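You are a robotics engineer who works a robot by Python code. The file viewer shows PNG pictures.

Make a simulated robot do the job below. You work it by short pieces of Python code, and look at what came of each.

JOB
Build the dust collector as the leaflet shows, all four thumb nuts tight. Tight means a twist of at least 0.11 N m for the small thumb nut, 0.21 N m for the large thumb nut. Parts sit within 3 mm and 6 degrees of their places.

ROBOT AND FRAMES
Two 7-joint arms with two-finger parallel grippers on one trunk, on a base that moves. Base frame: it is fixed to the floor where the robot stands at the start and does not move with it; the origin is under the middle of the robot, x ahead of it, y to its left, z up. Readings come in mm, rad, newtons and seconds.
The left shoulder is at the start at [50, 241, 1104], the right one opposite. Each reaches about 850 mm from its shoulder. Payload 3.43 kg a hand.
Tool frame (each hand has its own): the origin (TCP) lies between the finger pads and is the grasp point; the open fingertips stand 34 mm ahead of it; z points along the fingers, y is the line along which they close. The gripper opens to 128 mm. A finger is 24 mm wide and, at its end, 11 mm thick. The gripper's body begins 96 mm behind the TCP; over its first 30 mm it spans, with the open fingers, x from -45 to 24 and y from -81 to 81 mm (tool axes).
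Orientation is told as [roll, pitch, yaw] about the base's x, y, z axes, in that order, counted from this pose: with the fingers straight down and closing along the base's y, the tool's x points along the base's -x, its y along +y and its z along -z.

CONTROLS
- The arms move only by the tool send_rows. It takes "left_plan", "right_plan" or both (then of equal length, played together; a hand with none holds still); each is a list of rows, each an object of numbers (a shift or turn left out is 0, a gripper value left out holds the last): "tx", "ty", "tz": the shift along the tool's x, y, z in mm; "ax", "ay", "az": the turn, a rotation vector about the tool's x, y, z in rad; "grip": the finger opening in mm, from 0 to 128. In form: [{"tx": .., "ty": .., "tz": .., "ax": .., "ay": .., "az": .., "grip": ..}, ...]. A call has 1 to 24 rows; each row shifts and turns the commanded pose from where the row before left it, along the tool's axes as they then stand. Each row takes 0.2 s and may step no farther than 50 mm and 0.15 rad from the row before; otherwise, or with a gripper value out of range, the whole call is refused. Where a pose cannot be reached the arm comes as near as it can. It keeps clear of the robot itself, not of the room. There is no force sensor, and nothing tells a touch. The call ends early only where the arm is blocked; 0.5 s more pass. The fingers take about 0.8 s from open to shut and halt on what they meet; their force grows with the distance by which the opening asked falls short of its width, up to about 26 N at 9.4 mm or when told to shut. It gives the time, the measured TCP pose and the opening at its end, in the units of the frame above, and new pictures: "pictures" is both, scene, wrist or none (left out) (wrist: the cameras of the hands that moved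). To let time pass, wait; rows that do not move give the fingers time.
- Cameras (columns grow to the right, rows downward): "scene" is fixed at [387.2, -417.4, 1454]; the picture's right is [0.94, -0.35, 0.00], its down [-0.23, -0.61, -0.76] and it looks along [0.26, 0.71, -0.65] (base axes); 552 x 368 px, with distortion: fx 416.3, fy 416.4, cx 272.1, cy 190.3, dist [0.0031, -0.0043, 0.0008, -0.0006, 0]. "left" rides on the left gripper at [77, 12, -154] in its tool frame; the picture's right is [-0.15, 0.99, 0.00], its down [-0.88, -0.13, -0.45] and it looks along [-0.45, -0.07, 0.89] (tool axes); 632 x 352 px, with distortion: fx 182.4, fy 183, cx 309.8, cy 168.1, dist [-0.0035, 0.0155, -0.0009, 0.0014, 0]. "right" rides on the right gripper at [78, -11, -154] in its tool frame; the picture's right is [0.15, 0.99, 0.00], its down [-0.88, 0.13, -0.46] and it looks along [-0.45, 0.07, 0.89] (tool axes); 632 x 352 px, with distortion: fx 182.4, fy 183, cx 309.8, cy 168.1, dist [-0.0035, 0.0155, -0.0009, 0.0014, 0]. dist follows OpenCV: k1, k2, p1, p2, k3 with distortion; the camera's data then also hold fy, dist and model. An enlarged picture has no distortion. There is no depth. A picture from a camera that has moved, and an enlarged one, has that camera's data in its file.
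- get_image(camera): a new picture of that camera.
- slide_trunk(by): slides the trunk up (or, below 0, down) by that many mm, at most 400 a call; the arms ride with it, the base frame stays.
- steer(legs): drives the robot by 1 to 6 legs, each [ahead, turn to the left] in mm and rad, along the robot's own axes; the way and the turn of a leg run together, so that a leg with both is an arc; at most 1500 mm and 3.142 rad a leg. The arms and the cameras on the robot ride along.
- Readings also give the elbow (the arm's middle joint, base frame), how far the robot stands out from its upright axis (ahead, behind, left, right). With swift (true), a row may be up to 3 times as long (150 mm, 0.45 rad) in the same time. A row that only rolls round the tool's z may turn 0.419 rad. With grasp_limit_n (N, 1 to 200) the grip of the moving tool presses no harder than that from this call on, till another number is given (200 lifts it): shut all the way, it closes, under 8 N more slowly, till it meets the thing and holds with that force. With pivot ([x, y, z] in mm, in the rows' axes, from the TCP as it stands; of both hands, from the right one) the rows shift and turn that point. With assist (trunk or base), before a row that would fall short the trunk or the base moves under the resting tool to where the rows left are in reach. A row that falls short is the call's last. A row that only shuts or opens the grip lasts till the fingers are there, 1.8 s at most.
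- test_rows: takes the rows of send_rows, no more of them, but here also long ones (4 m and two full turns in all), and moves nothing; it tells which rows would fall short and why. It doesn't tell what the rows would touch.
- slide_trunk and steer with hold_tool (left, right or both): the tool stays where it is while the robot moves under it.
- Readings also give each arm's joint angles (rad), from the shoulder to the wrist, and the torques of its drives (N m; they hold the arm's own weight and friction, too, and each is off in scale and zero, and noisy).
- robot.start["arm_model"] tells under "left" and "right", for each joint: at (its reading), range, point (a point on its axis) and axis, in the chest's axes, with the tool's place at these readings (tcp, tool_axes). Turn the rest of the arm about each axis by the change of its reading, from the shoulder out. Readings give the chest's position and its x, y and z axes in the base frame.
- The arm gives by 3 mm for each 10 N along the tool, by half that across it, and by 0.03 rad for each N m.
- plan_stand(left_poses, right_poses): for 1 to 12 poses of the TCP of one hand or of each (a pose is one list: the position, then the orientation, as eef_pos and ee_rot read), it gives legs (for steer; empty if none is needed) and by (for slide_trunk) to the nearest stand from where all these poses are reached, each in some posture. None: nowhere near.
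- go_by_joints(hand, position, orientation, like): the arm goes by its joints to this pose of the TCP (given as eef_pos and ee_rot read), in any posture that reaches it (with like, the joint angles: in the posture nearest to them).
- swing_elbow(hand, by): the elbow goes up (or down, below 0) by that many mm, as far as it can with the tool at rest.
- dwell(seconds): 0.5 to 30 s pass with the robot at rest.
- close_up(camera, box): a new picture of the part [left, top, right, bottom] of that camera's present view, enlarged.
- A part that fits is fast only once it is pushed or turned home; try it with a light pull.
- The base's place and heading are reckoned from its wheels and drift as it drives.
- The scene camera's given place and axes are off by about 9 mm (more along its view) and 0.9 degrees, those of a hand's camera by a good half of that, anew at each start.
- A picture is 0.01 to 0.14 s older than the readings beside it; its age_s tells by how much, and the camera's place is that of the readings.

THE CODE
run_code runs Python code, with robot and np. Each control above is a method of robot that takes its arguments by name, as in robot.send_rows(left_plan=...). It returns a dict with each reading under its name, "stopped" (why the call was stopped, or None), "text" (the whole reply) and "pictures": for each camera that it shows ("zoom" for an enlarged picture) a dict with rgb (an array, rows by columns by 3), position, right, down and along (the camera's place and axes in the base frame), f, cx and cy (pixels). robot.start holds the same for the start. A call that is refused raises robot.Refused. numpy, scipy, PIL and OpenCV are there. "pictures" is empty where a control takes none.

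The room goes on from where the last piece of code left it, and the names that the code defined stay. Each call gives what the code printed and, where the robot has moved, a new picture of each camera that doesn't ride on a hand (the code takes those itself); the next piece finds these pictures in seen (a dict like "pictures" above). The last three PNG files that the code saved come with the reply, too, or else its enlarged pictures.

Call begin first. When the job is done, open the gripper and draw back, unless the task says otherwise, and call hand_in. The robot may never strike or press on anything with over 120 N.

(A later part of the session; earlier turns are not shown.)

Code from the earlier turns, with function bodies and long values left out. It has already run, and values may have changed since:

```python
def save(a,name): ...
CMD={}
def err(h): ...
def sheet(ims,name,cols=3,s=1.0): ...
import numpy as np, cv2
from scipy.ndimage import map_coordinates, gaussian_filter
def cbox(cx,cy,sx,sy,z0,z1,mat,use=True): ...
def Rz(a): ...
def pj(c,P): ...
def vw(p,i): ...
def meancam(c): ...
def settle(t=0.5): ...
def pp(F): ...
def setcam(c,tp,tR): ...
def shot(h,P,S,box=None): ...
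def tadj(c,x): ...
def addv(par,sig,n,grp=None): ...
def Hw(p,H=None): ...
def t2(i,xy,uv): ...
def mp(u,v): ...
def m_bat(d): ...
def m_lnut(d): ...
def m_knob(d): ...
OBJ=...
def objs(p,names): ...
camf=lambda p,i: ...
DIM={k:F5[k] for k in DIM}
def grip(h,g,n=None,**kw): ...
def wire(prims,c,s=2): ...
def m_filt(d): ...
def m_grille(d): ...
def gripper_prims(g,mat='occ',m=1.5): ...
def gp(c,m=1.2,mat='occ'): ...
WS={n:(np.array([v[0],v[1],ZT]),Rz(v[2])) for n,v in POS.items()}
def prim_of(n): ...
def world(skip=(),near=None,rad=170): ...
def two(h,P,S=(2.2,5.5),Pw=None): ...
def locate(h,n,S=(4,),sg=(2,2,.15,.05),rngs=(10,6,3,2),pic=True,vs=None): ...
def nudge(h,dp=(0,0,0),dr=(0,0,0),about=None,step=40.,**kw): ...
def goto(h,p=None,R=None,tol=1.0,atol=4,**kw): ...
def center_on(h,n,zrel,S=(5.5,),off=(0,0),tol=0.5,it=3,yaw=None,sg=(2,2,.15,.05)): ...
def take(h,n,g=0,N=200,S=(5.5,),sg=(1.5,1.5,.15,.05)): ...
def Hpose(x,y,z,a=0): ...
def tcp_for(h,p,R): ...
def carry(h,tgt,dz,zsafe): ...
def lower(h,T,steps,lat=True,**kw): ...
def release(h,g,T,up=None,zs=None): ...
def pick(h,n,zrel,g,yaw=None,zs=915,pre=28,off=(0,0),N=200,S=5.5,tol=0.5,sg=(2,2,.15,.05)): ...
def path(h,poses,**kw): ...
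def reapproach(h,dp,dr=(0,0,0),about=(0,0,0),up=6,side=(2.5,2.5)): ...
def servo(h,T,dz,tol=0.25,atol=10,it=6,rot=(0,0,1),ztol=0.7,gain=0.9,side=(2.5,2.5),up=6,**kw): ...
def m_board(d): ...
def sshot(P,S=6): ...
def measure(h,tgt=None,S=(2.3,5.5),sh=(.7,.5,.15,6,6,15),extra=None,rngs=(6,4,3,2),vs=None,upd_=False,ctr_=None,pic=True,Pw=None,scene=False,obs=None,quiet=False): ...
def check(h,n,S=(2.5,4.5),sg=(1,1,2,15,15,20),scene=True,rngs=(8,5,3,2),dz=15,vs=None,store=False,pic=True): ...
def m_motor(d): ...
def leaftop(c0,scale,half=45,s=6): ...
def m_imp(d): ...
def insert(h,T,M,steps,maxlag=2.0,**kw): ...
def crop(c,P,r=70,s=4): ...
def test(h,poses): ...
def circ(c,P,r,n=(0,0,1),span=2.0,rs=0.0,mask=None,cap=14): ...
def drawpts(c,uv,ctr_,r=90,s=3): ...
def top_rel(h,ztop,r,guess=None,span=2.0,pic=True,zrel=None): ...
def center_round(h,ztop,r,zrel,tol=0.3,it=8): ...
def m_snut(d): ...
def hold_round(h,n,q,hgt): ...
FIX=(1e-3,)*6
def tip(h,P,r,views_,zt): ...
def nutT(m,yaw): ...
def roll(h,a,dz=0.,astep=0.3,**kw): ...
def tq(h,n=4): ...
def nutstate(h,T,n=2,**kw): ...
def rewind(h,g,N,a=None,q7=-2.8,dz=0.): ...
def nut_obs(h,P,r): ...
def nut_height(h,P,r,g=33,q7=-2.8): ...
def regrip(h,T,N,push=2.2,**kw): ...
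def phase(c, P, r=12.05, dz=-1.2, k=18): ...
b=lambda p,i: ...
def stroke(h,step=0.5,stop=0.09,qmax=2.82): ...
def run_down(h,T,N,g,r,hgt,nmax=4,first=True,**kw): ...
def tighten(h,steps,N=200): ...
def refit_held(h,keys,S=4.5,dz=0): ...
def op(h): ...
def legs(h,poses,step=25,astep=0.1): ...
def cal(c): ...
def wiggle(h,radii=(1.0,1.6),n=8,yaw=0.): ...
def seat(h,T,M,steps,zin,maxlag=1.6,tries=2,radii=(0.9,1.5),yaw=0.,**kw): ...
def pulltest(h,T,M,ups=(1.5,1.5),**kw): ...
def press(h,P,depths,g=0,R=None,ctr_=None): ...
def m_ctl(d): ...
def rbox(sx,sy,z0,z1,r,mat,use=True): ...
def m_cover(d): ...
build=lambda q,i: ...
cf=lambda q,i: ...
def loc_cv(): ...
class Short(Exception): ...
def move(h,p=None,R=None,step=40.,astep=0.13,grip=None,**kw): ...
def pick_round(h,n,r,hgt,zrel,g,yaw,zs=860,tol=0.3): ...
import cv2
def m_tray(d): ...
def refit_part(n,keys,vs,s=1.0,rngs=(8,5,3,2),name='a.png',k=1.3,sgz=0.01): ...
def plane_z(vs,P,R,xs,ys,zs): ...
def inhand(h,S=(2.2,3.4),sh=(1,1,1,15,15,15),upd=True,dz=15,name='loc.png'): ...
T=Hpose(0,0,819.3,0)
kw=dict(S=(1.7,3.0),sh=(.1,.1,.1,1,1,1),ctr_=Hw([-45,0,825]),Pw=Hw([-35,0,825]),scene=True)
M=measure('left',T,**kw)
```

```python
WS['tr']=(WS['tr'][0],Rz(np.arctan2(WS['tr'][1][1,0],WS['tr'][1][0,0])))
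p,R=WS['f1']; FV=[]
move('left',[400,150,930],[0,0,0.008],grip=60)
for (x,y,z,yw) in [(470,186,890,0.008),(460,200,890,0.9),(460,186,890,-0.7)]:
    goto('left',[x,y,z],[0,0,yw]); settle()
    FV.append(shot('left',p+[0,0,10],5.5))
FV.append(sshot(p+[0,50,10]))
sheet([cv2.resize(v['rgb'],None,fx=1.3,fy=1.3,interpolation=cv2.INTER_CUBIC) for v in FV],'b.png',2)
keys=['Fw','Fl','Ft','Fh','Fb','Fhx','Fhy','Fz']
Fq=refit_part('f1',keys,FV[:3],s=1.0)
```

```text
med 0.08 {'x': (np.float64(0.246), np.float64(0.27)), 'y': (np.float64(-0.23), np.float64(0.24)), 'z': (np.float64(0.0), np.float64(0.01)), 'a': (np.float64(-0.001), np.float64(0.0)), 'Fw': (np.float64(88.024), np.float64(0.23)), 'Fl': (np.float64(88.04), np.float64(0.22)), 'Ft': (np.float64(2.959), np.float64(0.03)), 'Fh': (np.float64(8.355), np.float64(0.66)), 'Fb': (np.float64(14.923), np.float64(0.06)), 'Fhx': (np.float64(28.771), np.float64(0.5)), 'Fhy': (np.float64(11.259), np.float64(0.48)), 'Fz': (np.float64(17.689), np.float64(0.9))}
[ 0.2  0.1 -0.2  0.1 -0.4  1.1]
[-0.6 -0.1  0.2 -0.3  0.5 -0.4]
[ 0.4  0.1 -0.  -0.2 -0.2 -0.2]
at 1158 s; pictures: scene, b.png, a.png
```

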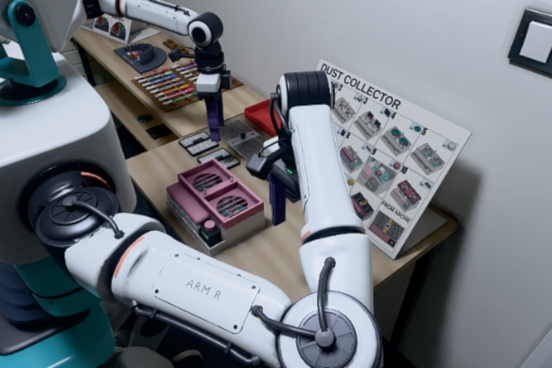

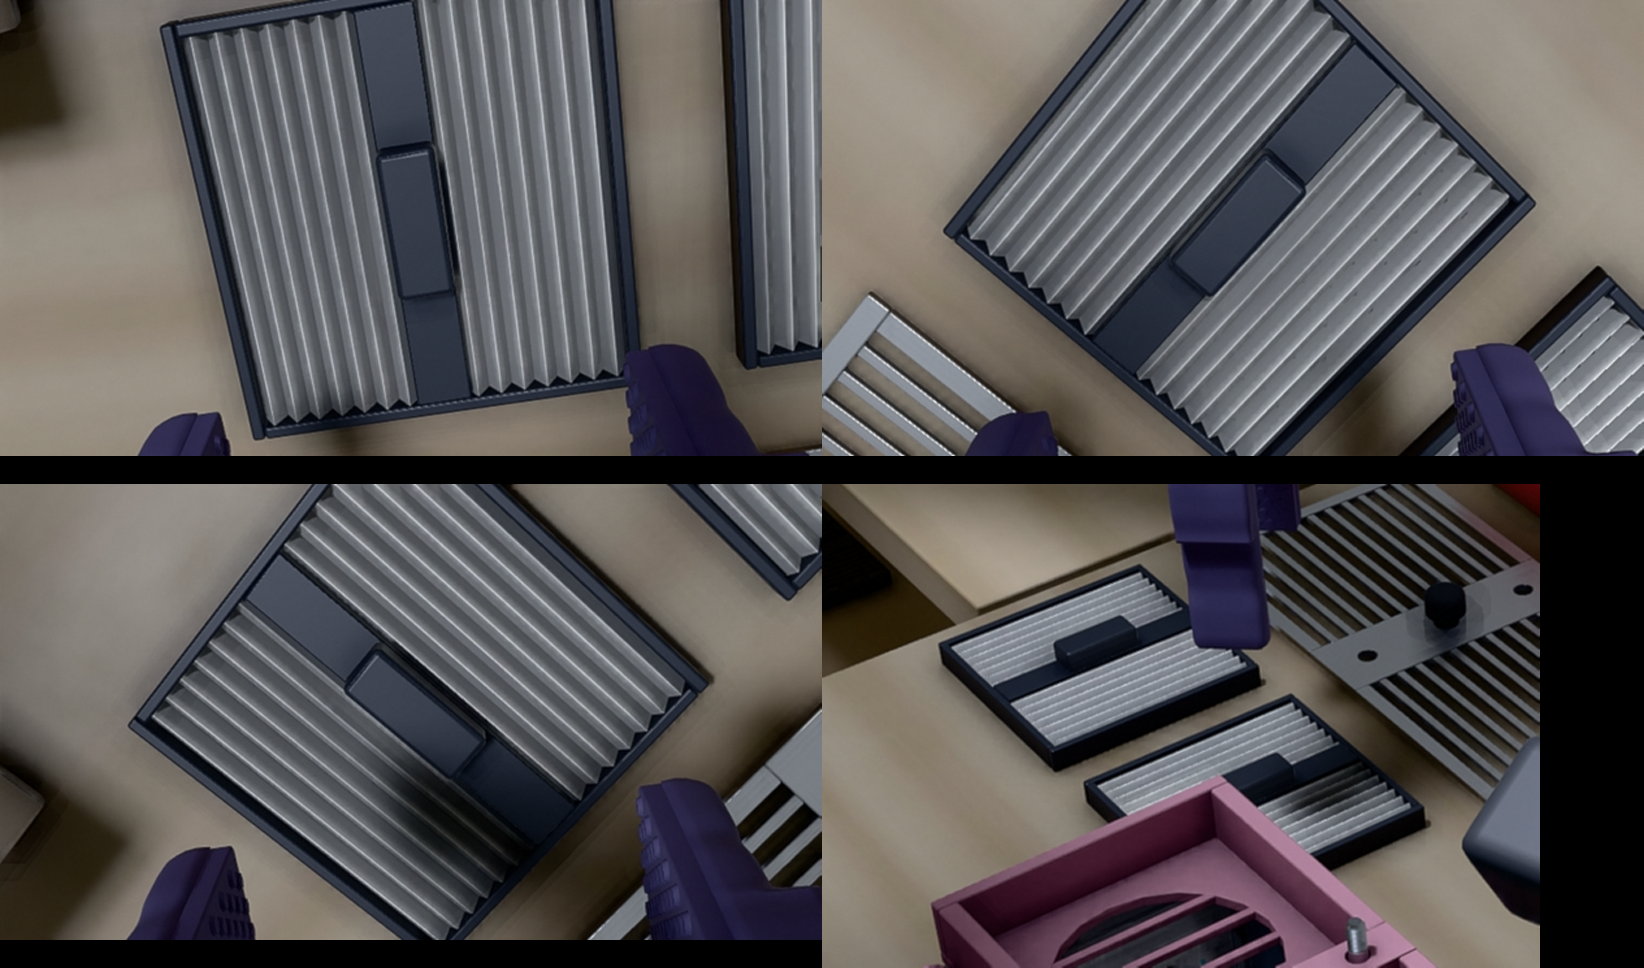

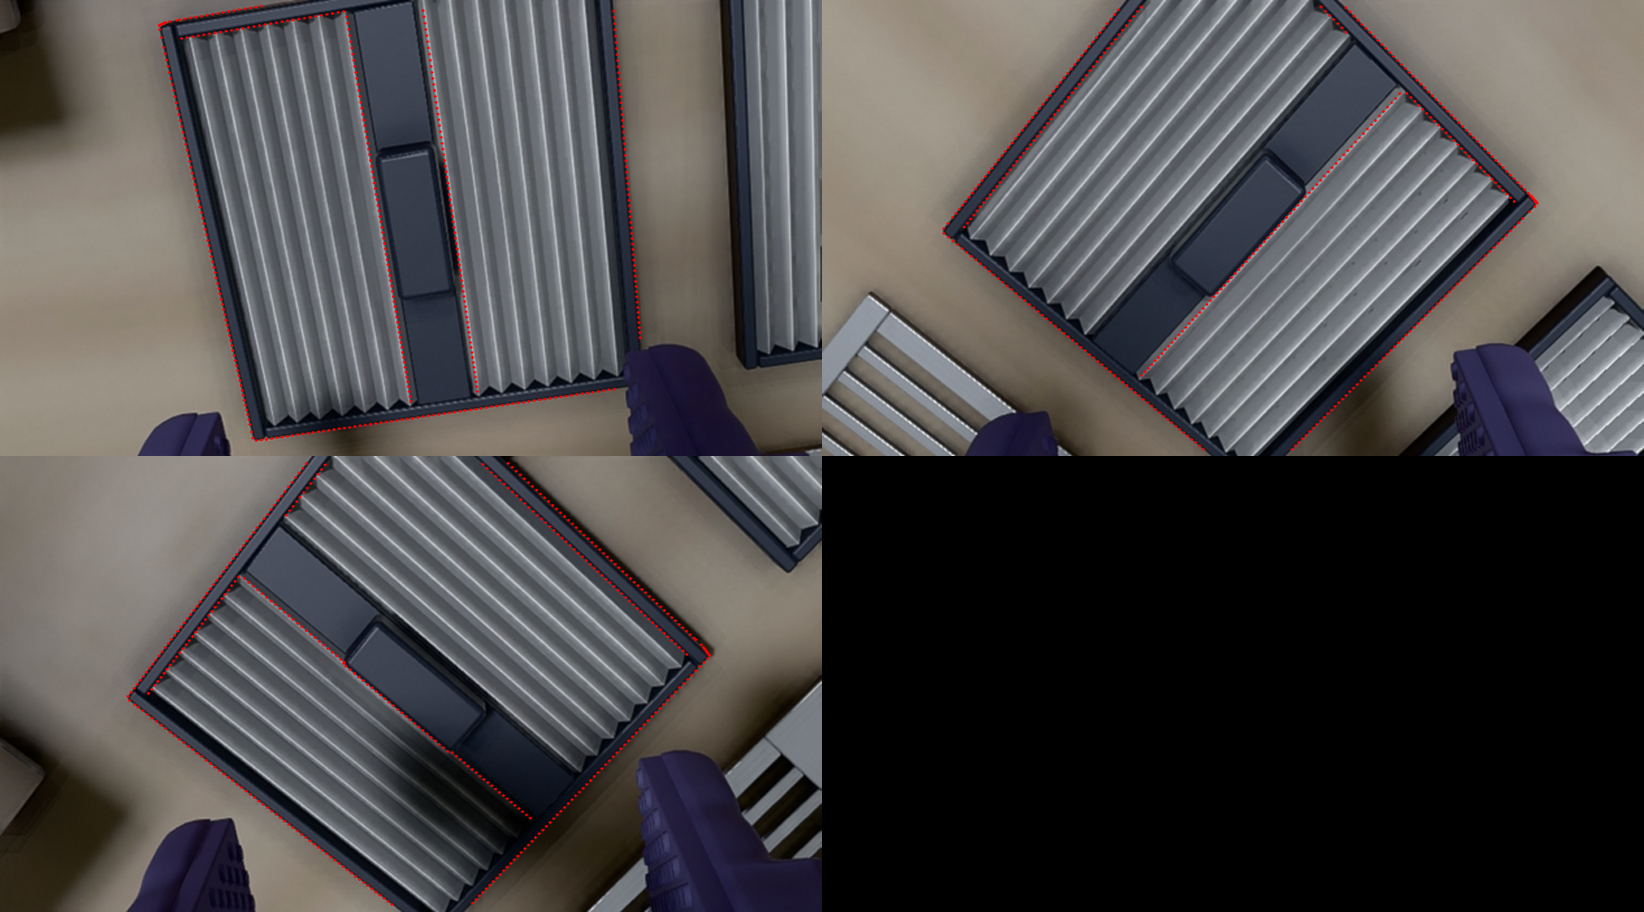

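```python
DIM.update({k:float(Fq[k]) for k in ('Fw','Fl','Ft','Fh')}); DIM['Fb']=12.2
p0,R0=WS['f1']; WS['f1']=(p0+[Fq['x'],Fq['y'],0],Rz(Fq['a'])@R0)
FVa=[tadj(v,vw(Fq,i)) for i,v in enumerate(FV[:3])]
def plane_g(vs,P,R,xs,ys,zs):
    X,Y=np.meshgrid(xs,ys); out=[]
    for z in zs:
        Q=P+np.c_[X.ravel(),Y.ravel(),np.full(X.size,z)]@R.T; I=[]
        for v in vs:
            uv=pj(v,Q); ch=np.log(10+v['rgb'].astype(np.float32).mean(2))
            I.append(map_coordinates(ch,[uv[:,1],uv[:,0]],order=1,mode='nearest').reshape(X.shape))
        out.append(I)
    return out
zs=[14,16,18,20]
O=plane_g(FVa,*WS['f1'],np.arange(-22,22,.125),np.arange(-10,10,.125),zs)
im=np.vstack([np.hstack(r) for r in O]); im=np.clip((im-3.2)/(5.2-3.2)*255,0,255).astype(np.uint8); im=np.dstack([im]*3)
for i in range(4):
    for j in range(3):
        for sx in(-14,14):
            for sy in(-5,5): cv2.drawMarker(im,(int(j*352+(sx+22)*8),int(i*160+(sy+10)*8)),(255,0,0),cv2.MARKER_CROSS,7,1)
save(cv2.resize(im,None,fx=1.5,fy=1.5,interpolation=cv2.INTER_CUBIC),'a.png')
```

```text
at 1158 s; pictures: a.png
```

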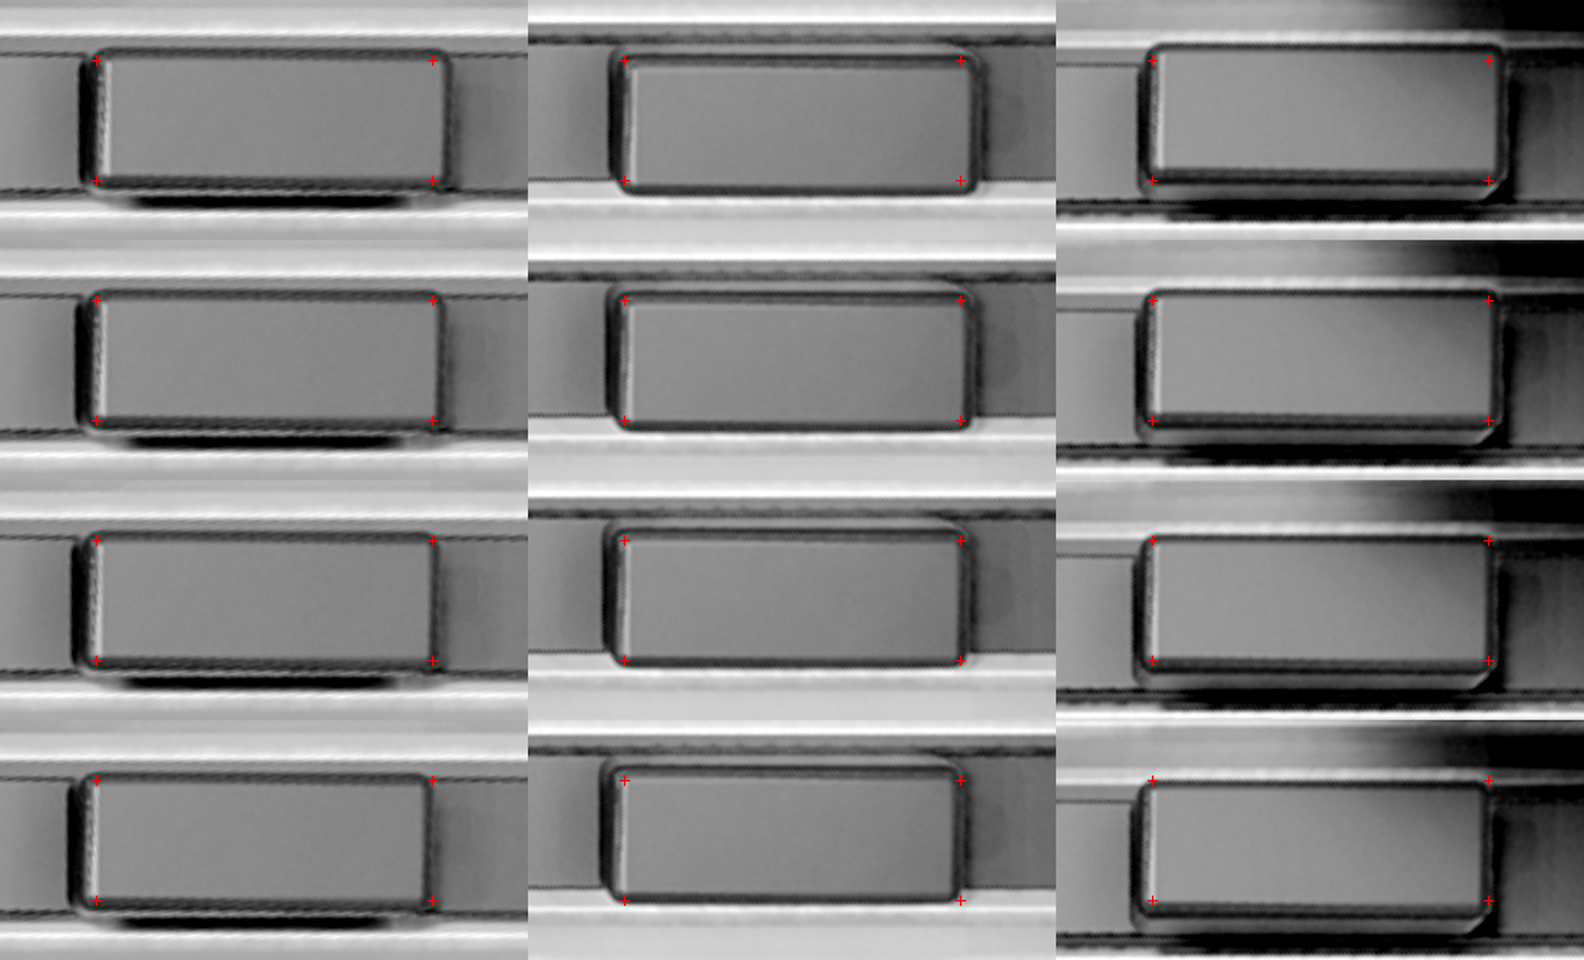

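```python
def m_filt(d): return [cbox(0,0,d['Fw'],d['Fl'],0,d['Fh'],'dark'),cbox(0,0,d['Fhx'],d['Fhy'],0,d['Fz'],'dark',False)]
DIM.update(Fhx=30,Fhy=12,Fz=17.8)
for n in('f1','f2'): OBJ[n]=(m_filt,)+tuple(OBJ[n][1:])
pick('left','f1',44.5,30,yaw=0.008,zs=890,pre=25,S=4.6,tol=0.5,sg=(2,2,.6,.05))
print(err('left'))
```

```text
f1 at [451.99 187.52 761.03] yaw 0.008 rel [ -1.73   0.16 -69.86] med 0.07 n 185
f1 at [452.87 186.97 760.65] yaw 0.010 rel [ -0.39   0.07 -44.  ] med 0.05 n 148
[ 1.47  0.76 -0.24  2.25  0.02  2.2 ]
at 1162 s; pictures: scene, loc.png
```

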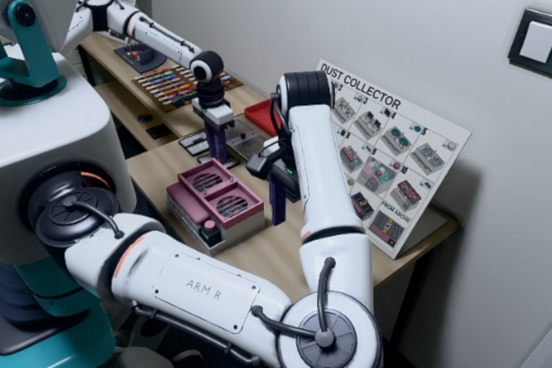

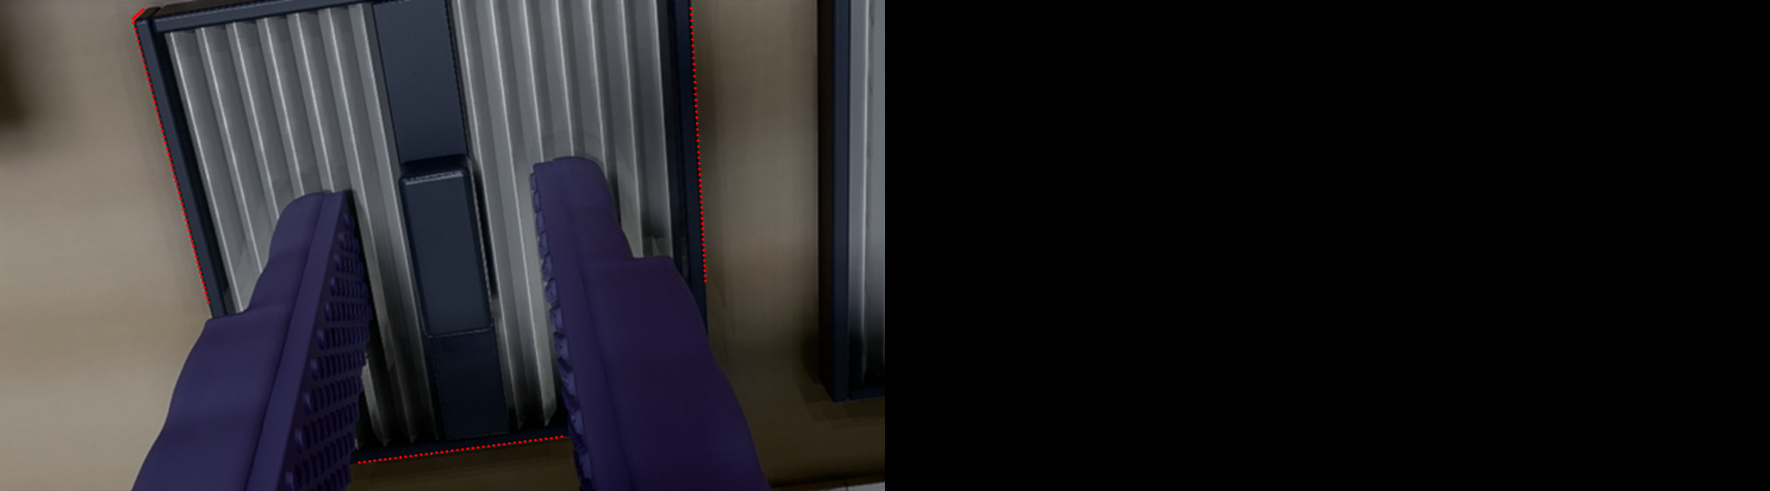

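```python
nudge('left',[0,0,-1.0],step=2); settle()
take('left','f1',N=16,S=(3.8,),sg=(1.5,1.5,.6,.05))
for dz in (4,6):
    nudge('left',[0,0,dz],step=2); settle(); print(op('left'))
robot.dwell(seconds=1.0)
inhand('left',S=(2.6,3.8),dz=5)
```

```text
opening 11.2
f1 at [453.4  187.05 760.66] yaw 0.012 rel [  0.19   0.37 -44.09] med 0.04 n 194
in hand [-0.21  0.18 44.09]
11.2
11.2
inhand [-0.21  0.18 44.17] change [ 0.   0.   0.1  1.3  1.5 -0.1] sd [0.04 0.03 0.1  6.04 3.6  1.06] tilt [6. 1. 1.] med 0.07 11.2
at 1169 s; pictures: scene, loc.png
```

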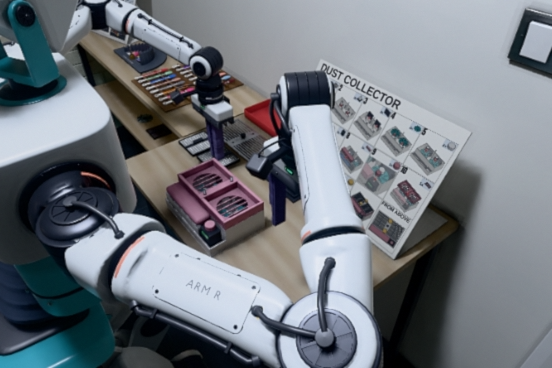

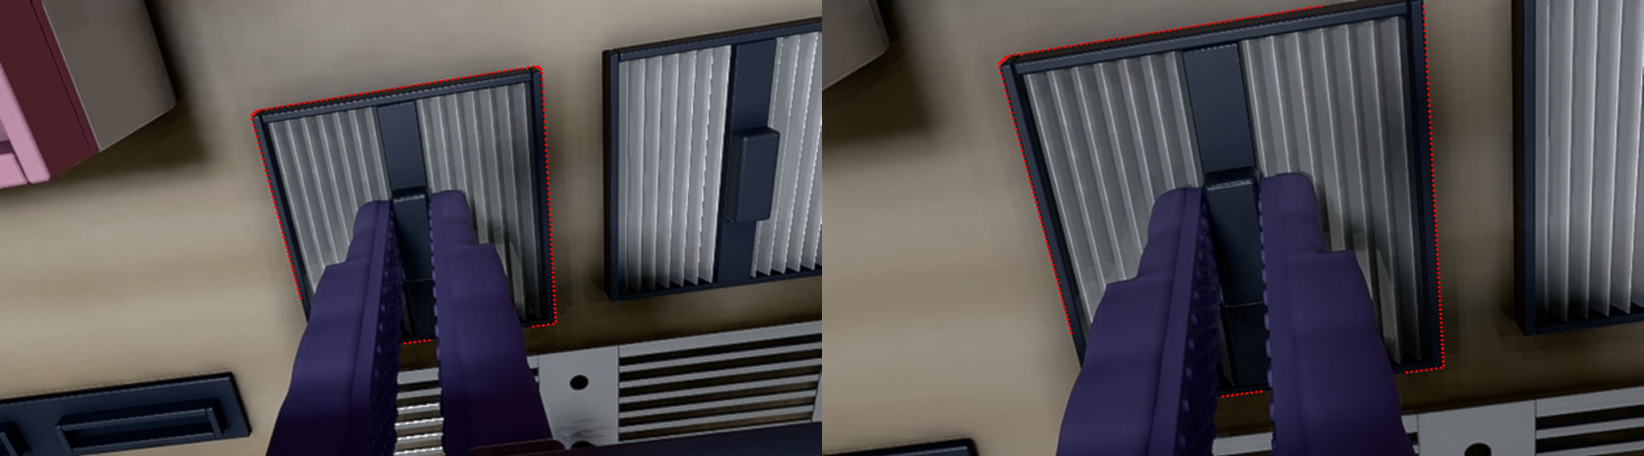

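```python
def filt_T(s):
    p,R=WS['tr']; return (p+R@np.array([0,s*52.95,3.0]),R)
T=filt_T(-1); print(T[0])
tp,tR=tcp_for('left',*T); p,R=CMD['left']; zs=868+44.2
ok=legs('left',[([p[0],p[1],860],R),([p[0],p[1],zs],R)],step=15)
if ok: ok=legs('left',[([(p[0]+tp[0])/2,(p[1]+tp[1])/2,zs],tR),([tp[0],tp[1],zs],tR),([tp[0],tp[1],tp[2]+38],tR)],step=20)
settle()
kw=dict(S=(1.8,3.2),sh=(.15,.1,.2,3,5,2),ctr_=T[0]+[-20,0,20],Pw=T[0]+[-30,25,10],scene=True)
M=measure('left',T,**kw)
M=servo('left',T,24.5,tol=0.35,atol=5,gain=0.7,M=M,**kw); print(M['ok'])
```

```text
[355.58 -42.77 822.73]
med 0.35 d [-0.1, -0.9, -0.2, -0.1, 1.2, -0.0] inhand [ 0.29 -0.27 44.81] dh [1.0, -10.0, -1.0] OFF [ 0.75 -0.47 38.15] mm [-2. -8.  3.] mrad
med 0.35 d [1.0, -0.4, -0.3, -2.2, 0.1, -0.2] inhand [ 1.3   0.02 45.43] dh [0.0, -10.0, -5.0] OFF [-1.46 -0.77 22.53] mm [ 2. -8. -2.] mrad
med 0.34 d [0.6, -0.6, 0.5, 0.3, 0.8, 1.7] inhand [ 0.36 -0.2  44.66] dh [-1.0, -6.0, -0.0] OFF [ 1.02 -0.52 26.  ] mm [ 0. -4. -6.] mrad
med 0.30 d [0.6, -0.1, -0.6, 0.1, 1.2, 0.4] inhand [ 0.1  -0.05 44.63] dh [-1.0, 1.0, -0.0] OFF [-0.13 -0.93 24.58] mm [-1.  3.  2.] mrad
med 0.34 d [-0.3, -0.8, 0.3, 0.4, 1.4, 0.3] inhand [-0.15 -0.17 44.51] dh [-1.0, -0.0, -1.0] OFF [-0.08  0.19 24.25] mm [-1.  2.  2.] mrad
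True
at 1185 s; pictures: scene, loc.png
```

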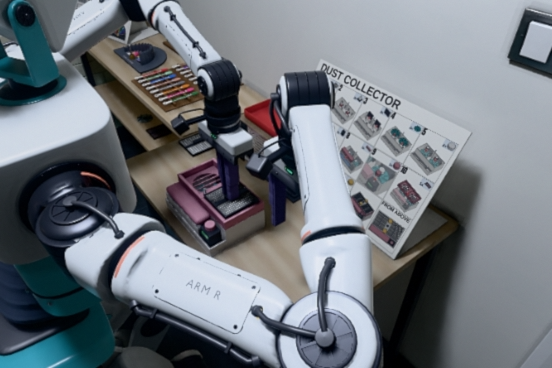

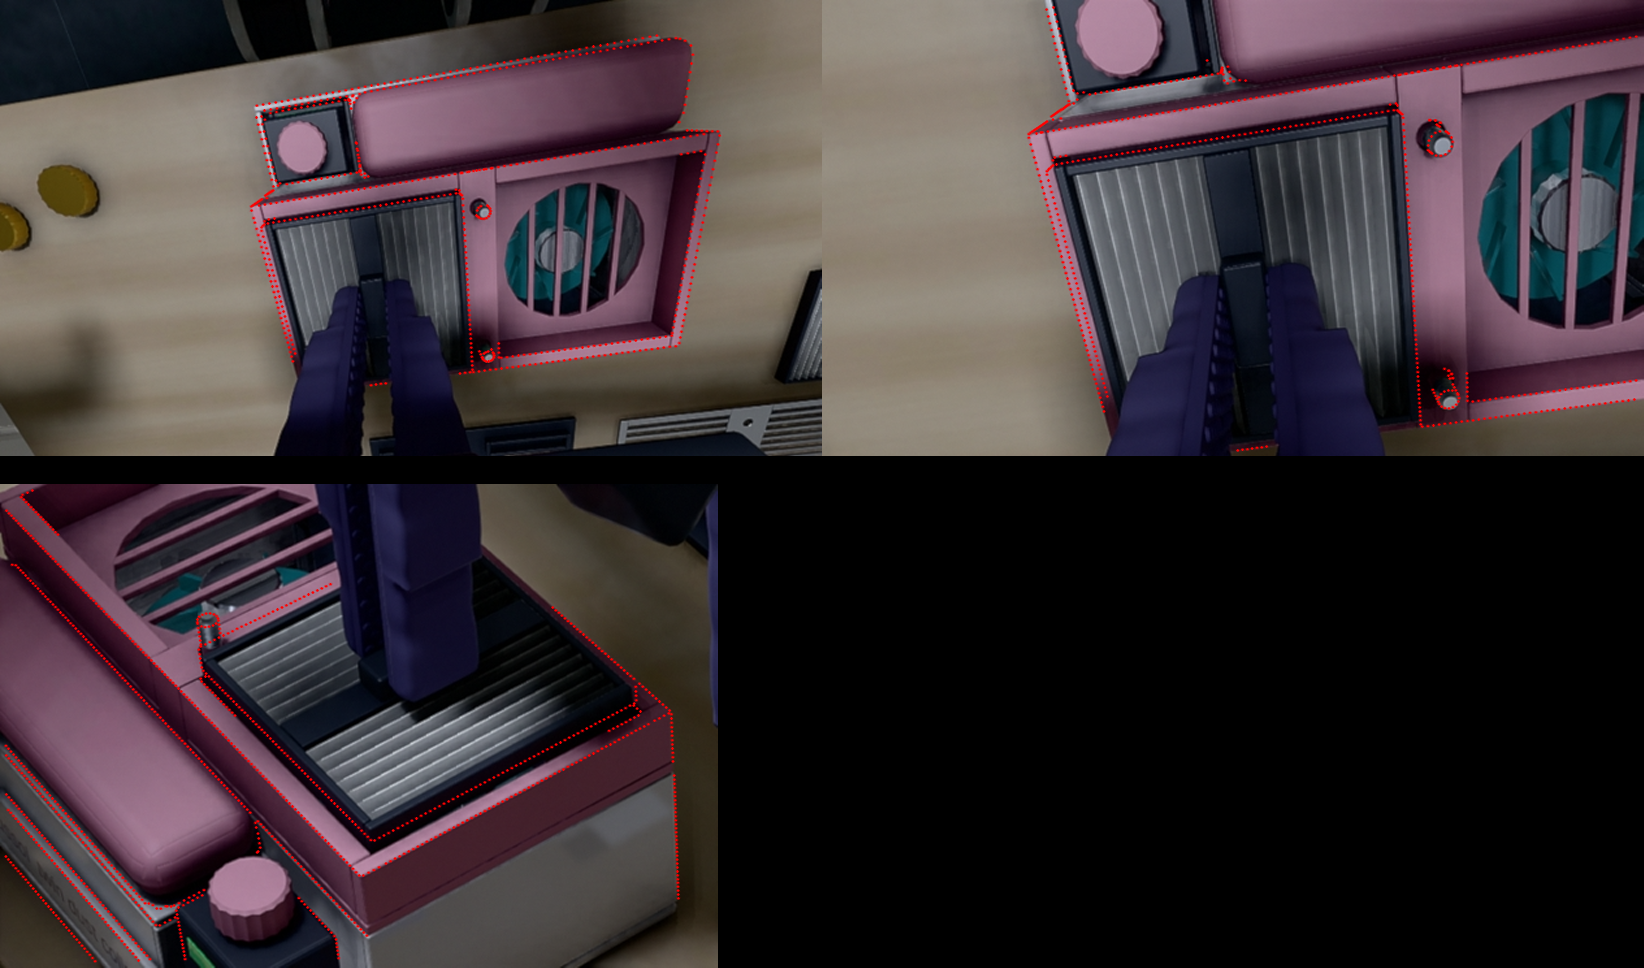

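```python
kw=dict(S=(1.8,3.2),sh=FIX,ctr_=T[0]+[-20,0,20],Pw=T[0]+[-30,25,10],scene=False)
M=measure('left',T,**kw)
M=servo('left',T,23.5,tol=0.45,atol=6,gain=0.7,ztol=1.2,M=M,**kw); print(M['ok'])
M=seat('left',T,M,[2.5,2.5,3,4,4,4],2,tries=0,**kw)
```

```text
med 0.34 d [-0.3, -0.8, 0.3, 0.4, 1.3, 0.3] inhand [-0.21  0.18 44.17] dh [0.0, 0.0, -0.0] OFF [-0.03  0.54 24.6 ] mm [-2.  2.  1.] mrad
med 0.34 d [-0.2, -0.2, 0.1, 0.5, 1.4, 0.1] inhand [-0.21  0.18 44.17] dh [0.0, 0.0, -0.0] OFF [ 0.52  0.82 24.46] mm [-1.  2.  1.] mrad
med 0.31 d [0.1, -0.7, -0.3, 0.3, 1.5, 0.9] inhand [-0.21  0.18 44.17] dh [-0.0, -0.0, -0.0] OFF [ 0.29 -0.09 22.97] mm [-2.  2.  1.] mrad
True
cmd 20.47 lag -0.78 off [ 0.3  -0.18 19.69] [0. 3. 1.] med 0.27 11.2
cmd 17.97 lag 0.13 off [ 0.4  -0.21 18.1 ] [0. 2. 1.] med 0.31 11.2
cmd 14.97 lag 0.10 off [ 0.3  -0.21 15.07] [-0.  3.  1.] med 0.32 11.2
cmd 10.97 lag -0.22 off [ 0.25 -0.23 10.76] [0. 2. 1.] med 0.28 11.2
cmd 6.97 lag -0.20 off [ 0.43 -0.14  6.77] [-1.  3.  2.] med 0.24 11.2
cmd 2.97 lag 2.73 off [ 0.53 -0.22  5.7 ] [-1.  5.  2.] med 0.23 11.2
at 1197 s; pictures: scene, loc.png
```

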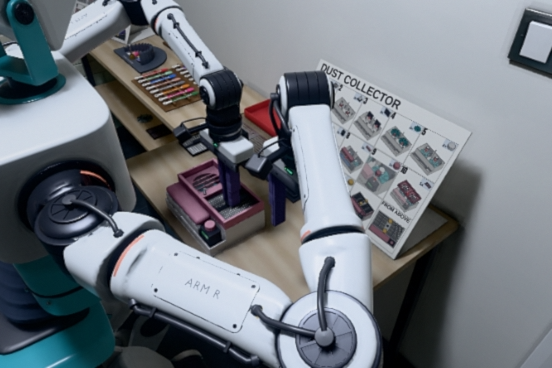

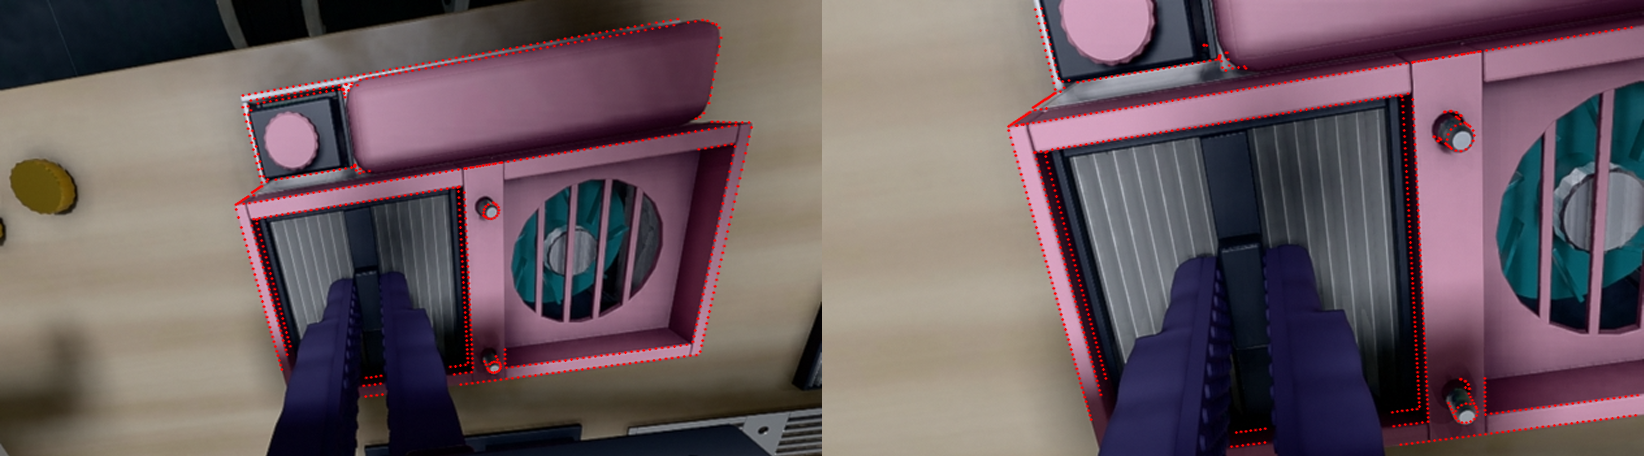

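```python
a0=shot('left',T[0]+[0,0,15],4)
z=2.97
for k in range(3):
    nudge('left',[0,0,-2],step=2); settle(); z-=2; M=measure('left',T,quiet=True,**kw)
    print('cmd %.2f lag %.2f'%(z,M['e'][2]-z),M['e'],np.round(M['er']*1000),op('left'))
a1=shot('left',T[0]+[0,0,15],4); a2=sshot(T[0]+[0,20,15])
sheet([cv2.resize(v['rgb'],None,fx=1.3,fy=1.3,interpolation=cv2.INTER_CUBIC) for v in (a0,a1,a2)],'a.png',2)
```

```text
cmd 0.97 lag 4.76 [ 0.57 -0.26  5.73] [-2.  3.  2.] 11.2
cmd -1.03 lag 6.63 [ 0.62 -0.31  5.6 ] [-0.  1.  2.] 11.2
cmd -3.03 lag 7.68 [ 0.73 -0.33  4.65] [ 0. -1.  2.] 11.2
at 1200 s; pictures: scene, loc.png, a.png
```

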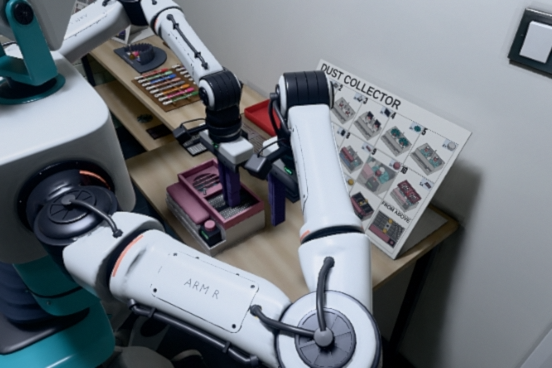

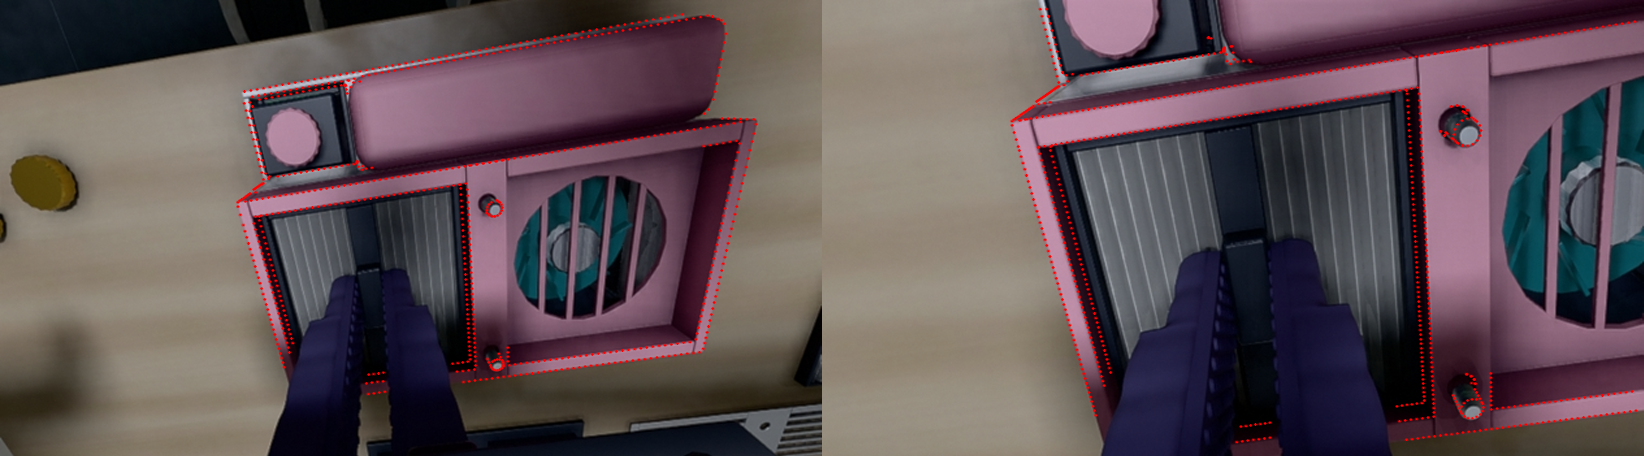

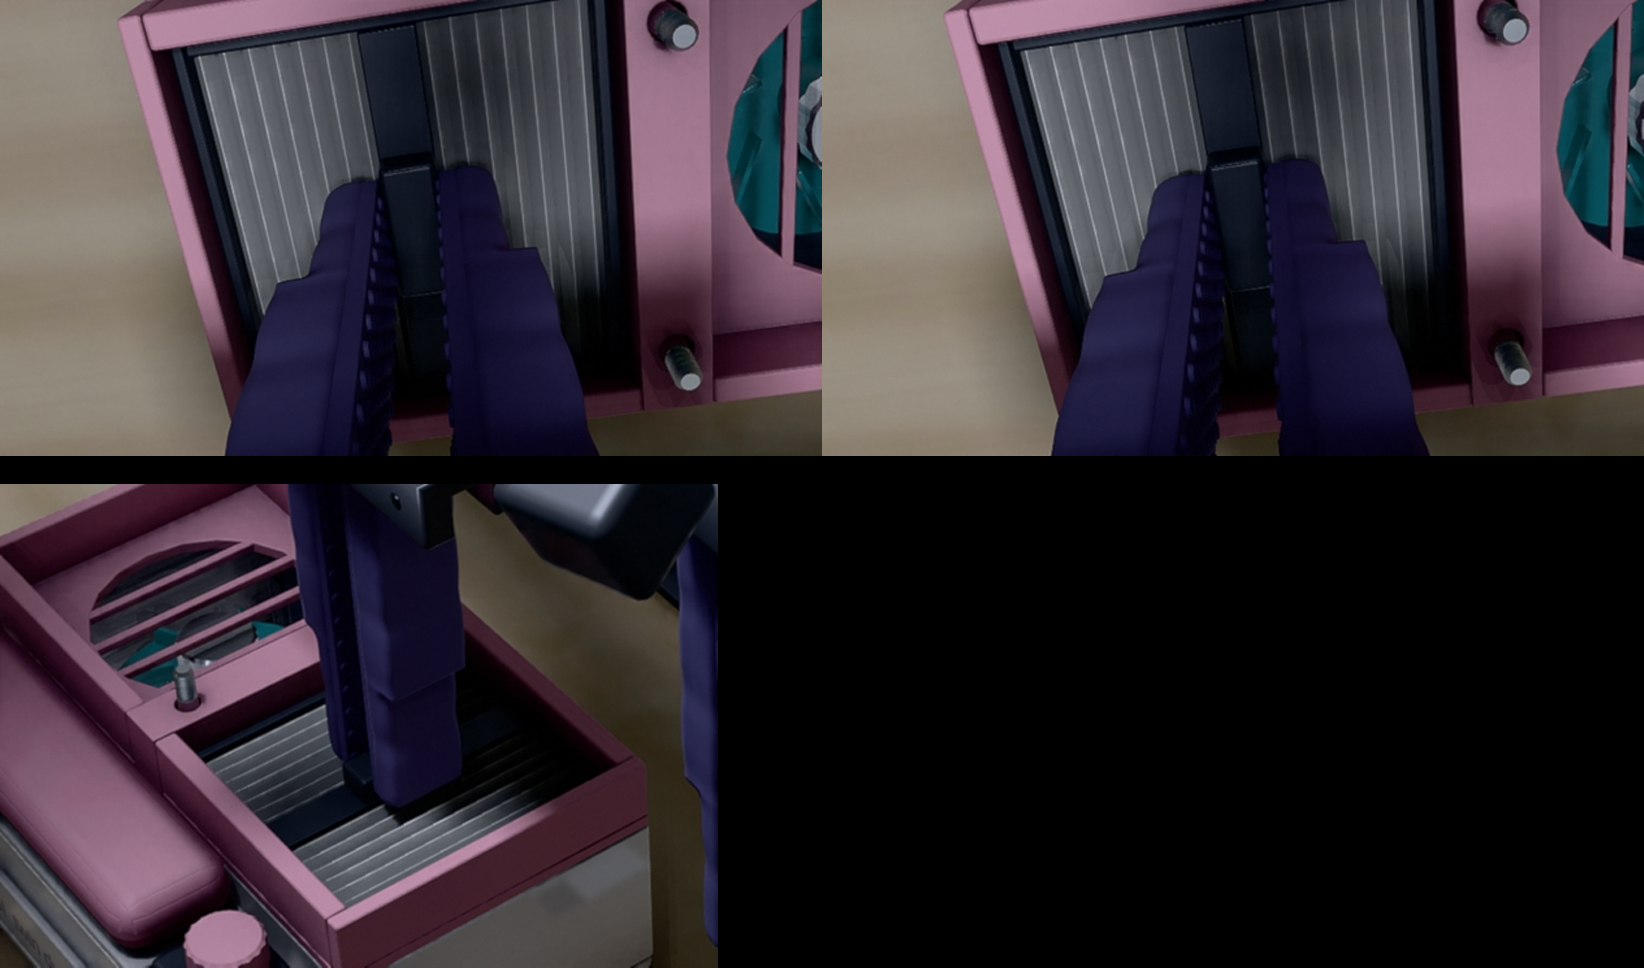

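```python
grip('left',0,200); settle(); M=measure('left',T,quiet=True,**kw); print(M['e'],op('left'))
def filt_z(c,P,R,zs):
    """height of the filter's top by matching a straightened template of the pleats (from view FVa[0])"""
    xs=np.arange(-34,-17,.5); ys=np.arange(-43,43,.25); X,Y=np.meshgrid(xs,ys); out=[]
    def samp(v,P,R,z,dx=0,dy=0):
        Q=P+np.c_[X.ravel()+dx,Y.ravel()+dy,np.full(X.size,z)]@R.T; uv=pj(v,Q)
        a=map_coordinates(np.log(10+v['rgb'].astype(np.float32).mean(2)),[uv[:,1],uv[:,0]],order=1,mode='nearest').reshape(X.shape).mean(1)
        a=a-gaussian_filter(a,12); return a/np.linalg.norm(a)
    t=samp(FVa[0],*F1T,8.35)
    best=max((float(t@samp(c,P,R,8.35+z,0,dy)),z,dy) for z in zs for dy in np.arange(-1.5,1.51,.1))
    return np.round(best,2)
F1T=WS['f1']
print('filter z',filt_z(M['vs'][1],*T,np.arange(-2,8,.25)))
for k in range(3):
    nudge('left',[0,0,-2],step=2); settle(); z-=2; M=measure('left',T,quiet=True,**kw)
    print('cmd %.2f lag %.2f'%(z,M['e'][2]-z),M['e'],np.round(M['er']*1000),op('left'),'filter z',filt_z(M['vs'][1],*T,np.arange(-2,8,.25)))
    if M['e'][2]-z>10.5: break
```

```text
[ 0.8  -0.4   4.46] 11.0
filter z [0.76 1.25 1.4 ]
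cmd -5.03 lag 9.46 [ 0.84 -0.46  4.43] [-1. -3.  1.] 11.0 filter z [0.76 1.   1.3 ]
cmd -7.03 lag 11.47 [ 0.88 -0.55  4.44] [-4. -4.  1.] 11.0 filter z [0.76 1.25 1.3 ]
at 1203 s; pictures: scene, loc.png
```

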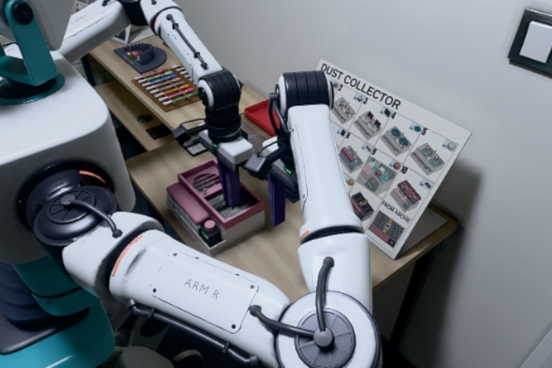

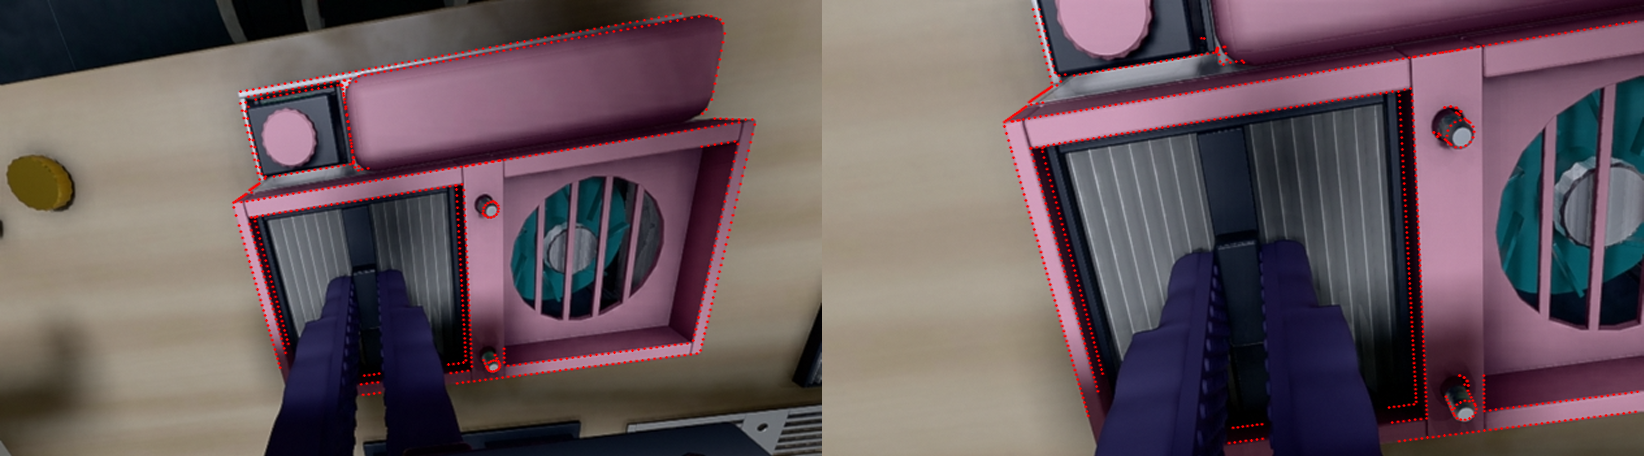

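```python
nudge('left',[0,0,11.0],step=3); settle(); M=measure('left',T,**kw)
release('left',28,(M['p'],T[1]),25,905); settle()
P=T[0]+[0,0,10]; GV=[]
for (x,y,z_,yw) in [(375,-43,915,0.016),(365,-30,915,0.8),(365,-30,915,-0.7)]:
    goto('left',[x,y,z_],[0,0,yw],grip=70); settle()
    Mq=measure('left',None,S=(2.0,4.5),ctr_=P,Pw=P+[-20,30,0],pic=False); GV.append(Mq['vs'][1])
GV.append(sshot(P))
sheet([cv2.resize(v['rgb'],None,fx=1.3,fy=1.3,interpolation=cv2.INTER_CUBIC) for v in GV],'a.png',2)
```

```text
med 0.25 d [0.4, -0.0, -0.3, -1.0, 1.6, 0.2] inhand [-0.21  0.18 44.17] dh [0.0, 0.0, -0.0] OFF [ 0.93 -0.52  4.49] mm [-2. -3.  1.] mrad
med 0.35 d [-0.4, -0.8, -0.1, -0.5, 0.6, 0.5]
med 0.43 d [-0.1, -0.9, 0.6, 0.8, 1.0, 0.2]
med 0.21 d [0.4, -0.6, -0.4, 1.4, 0.2, 1.8]
at 1216 s; pictures: scene, loc.png, a.png
```

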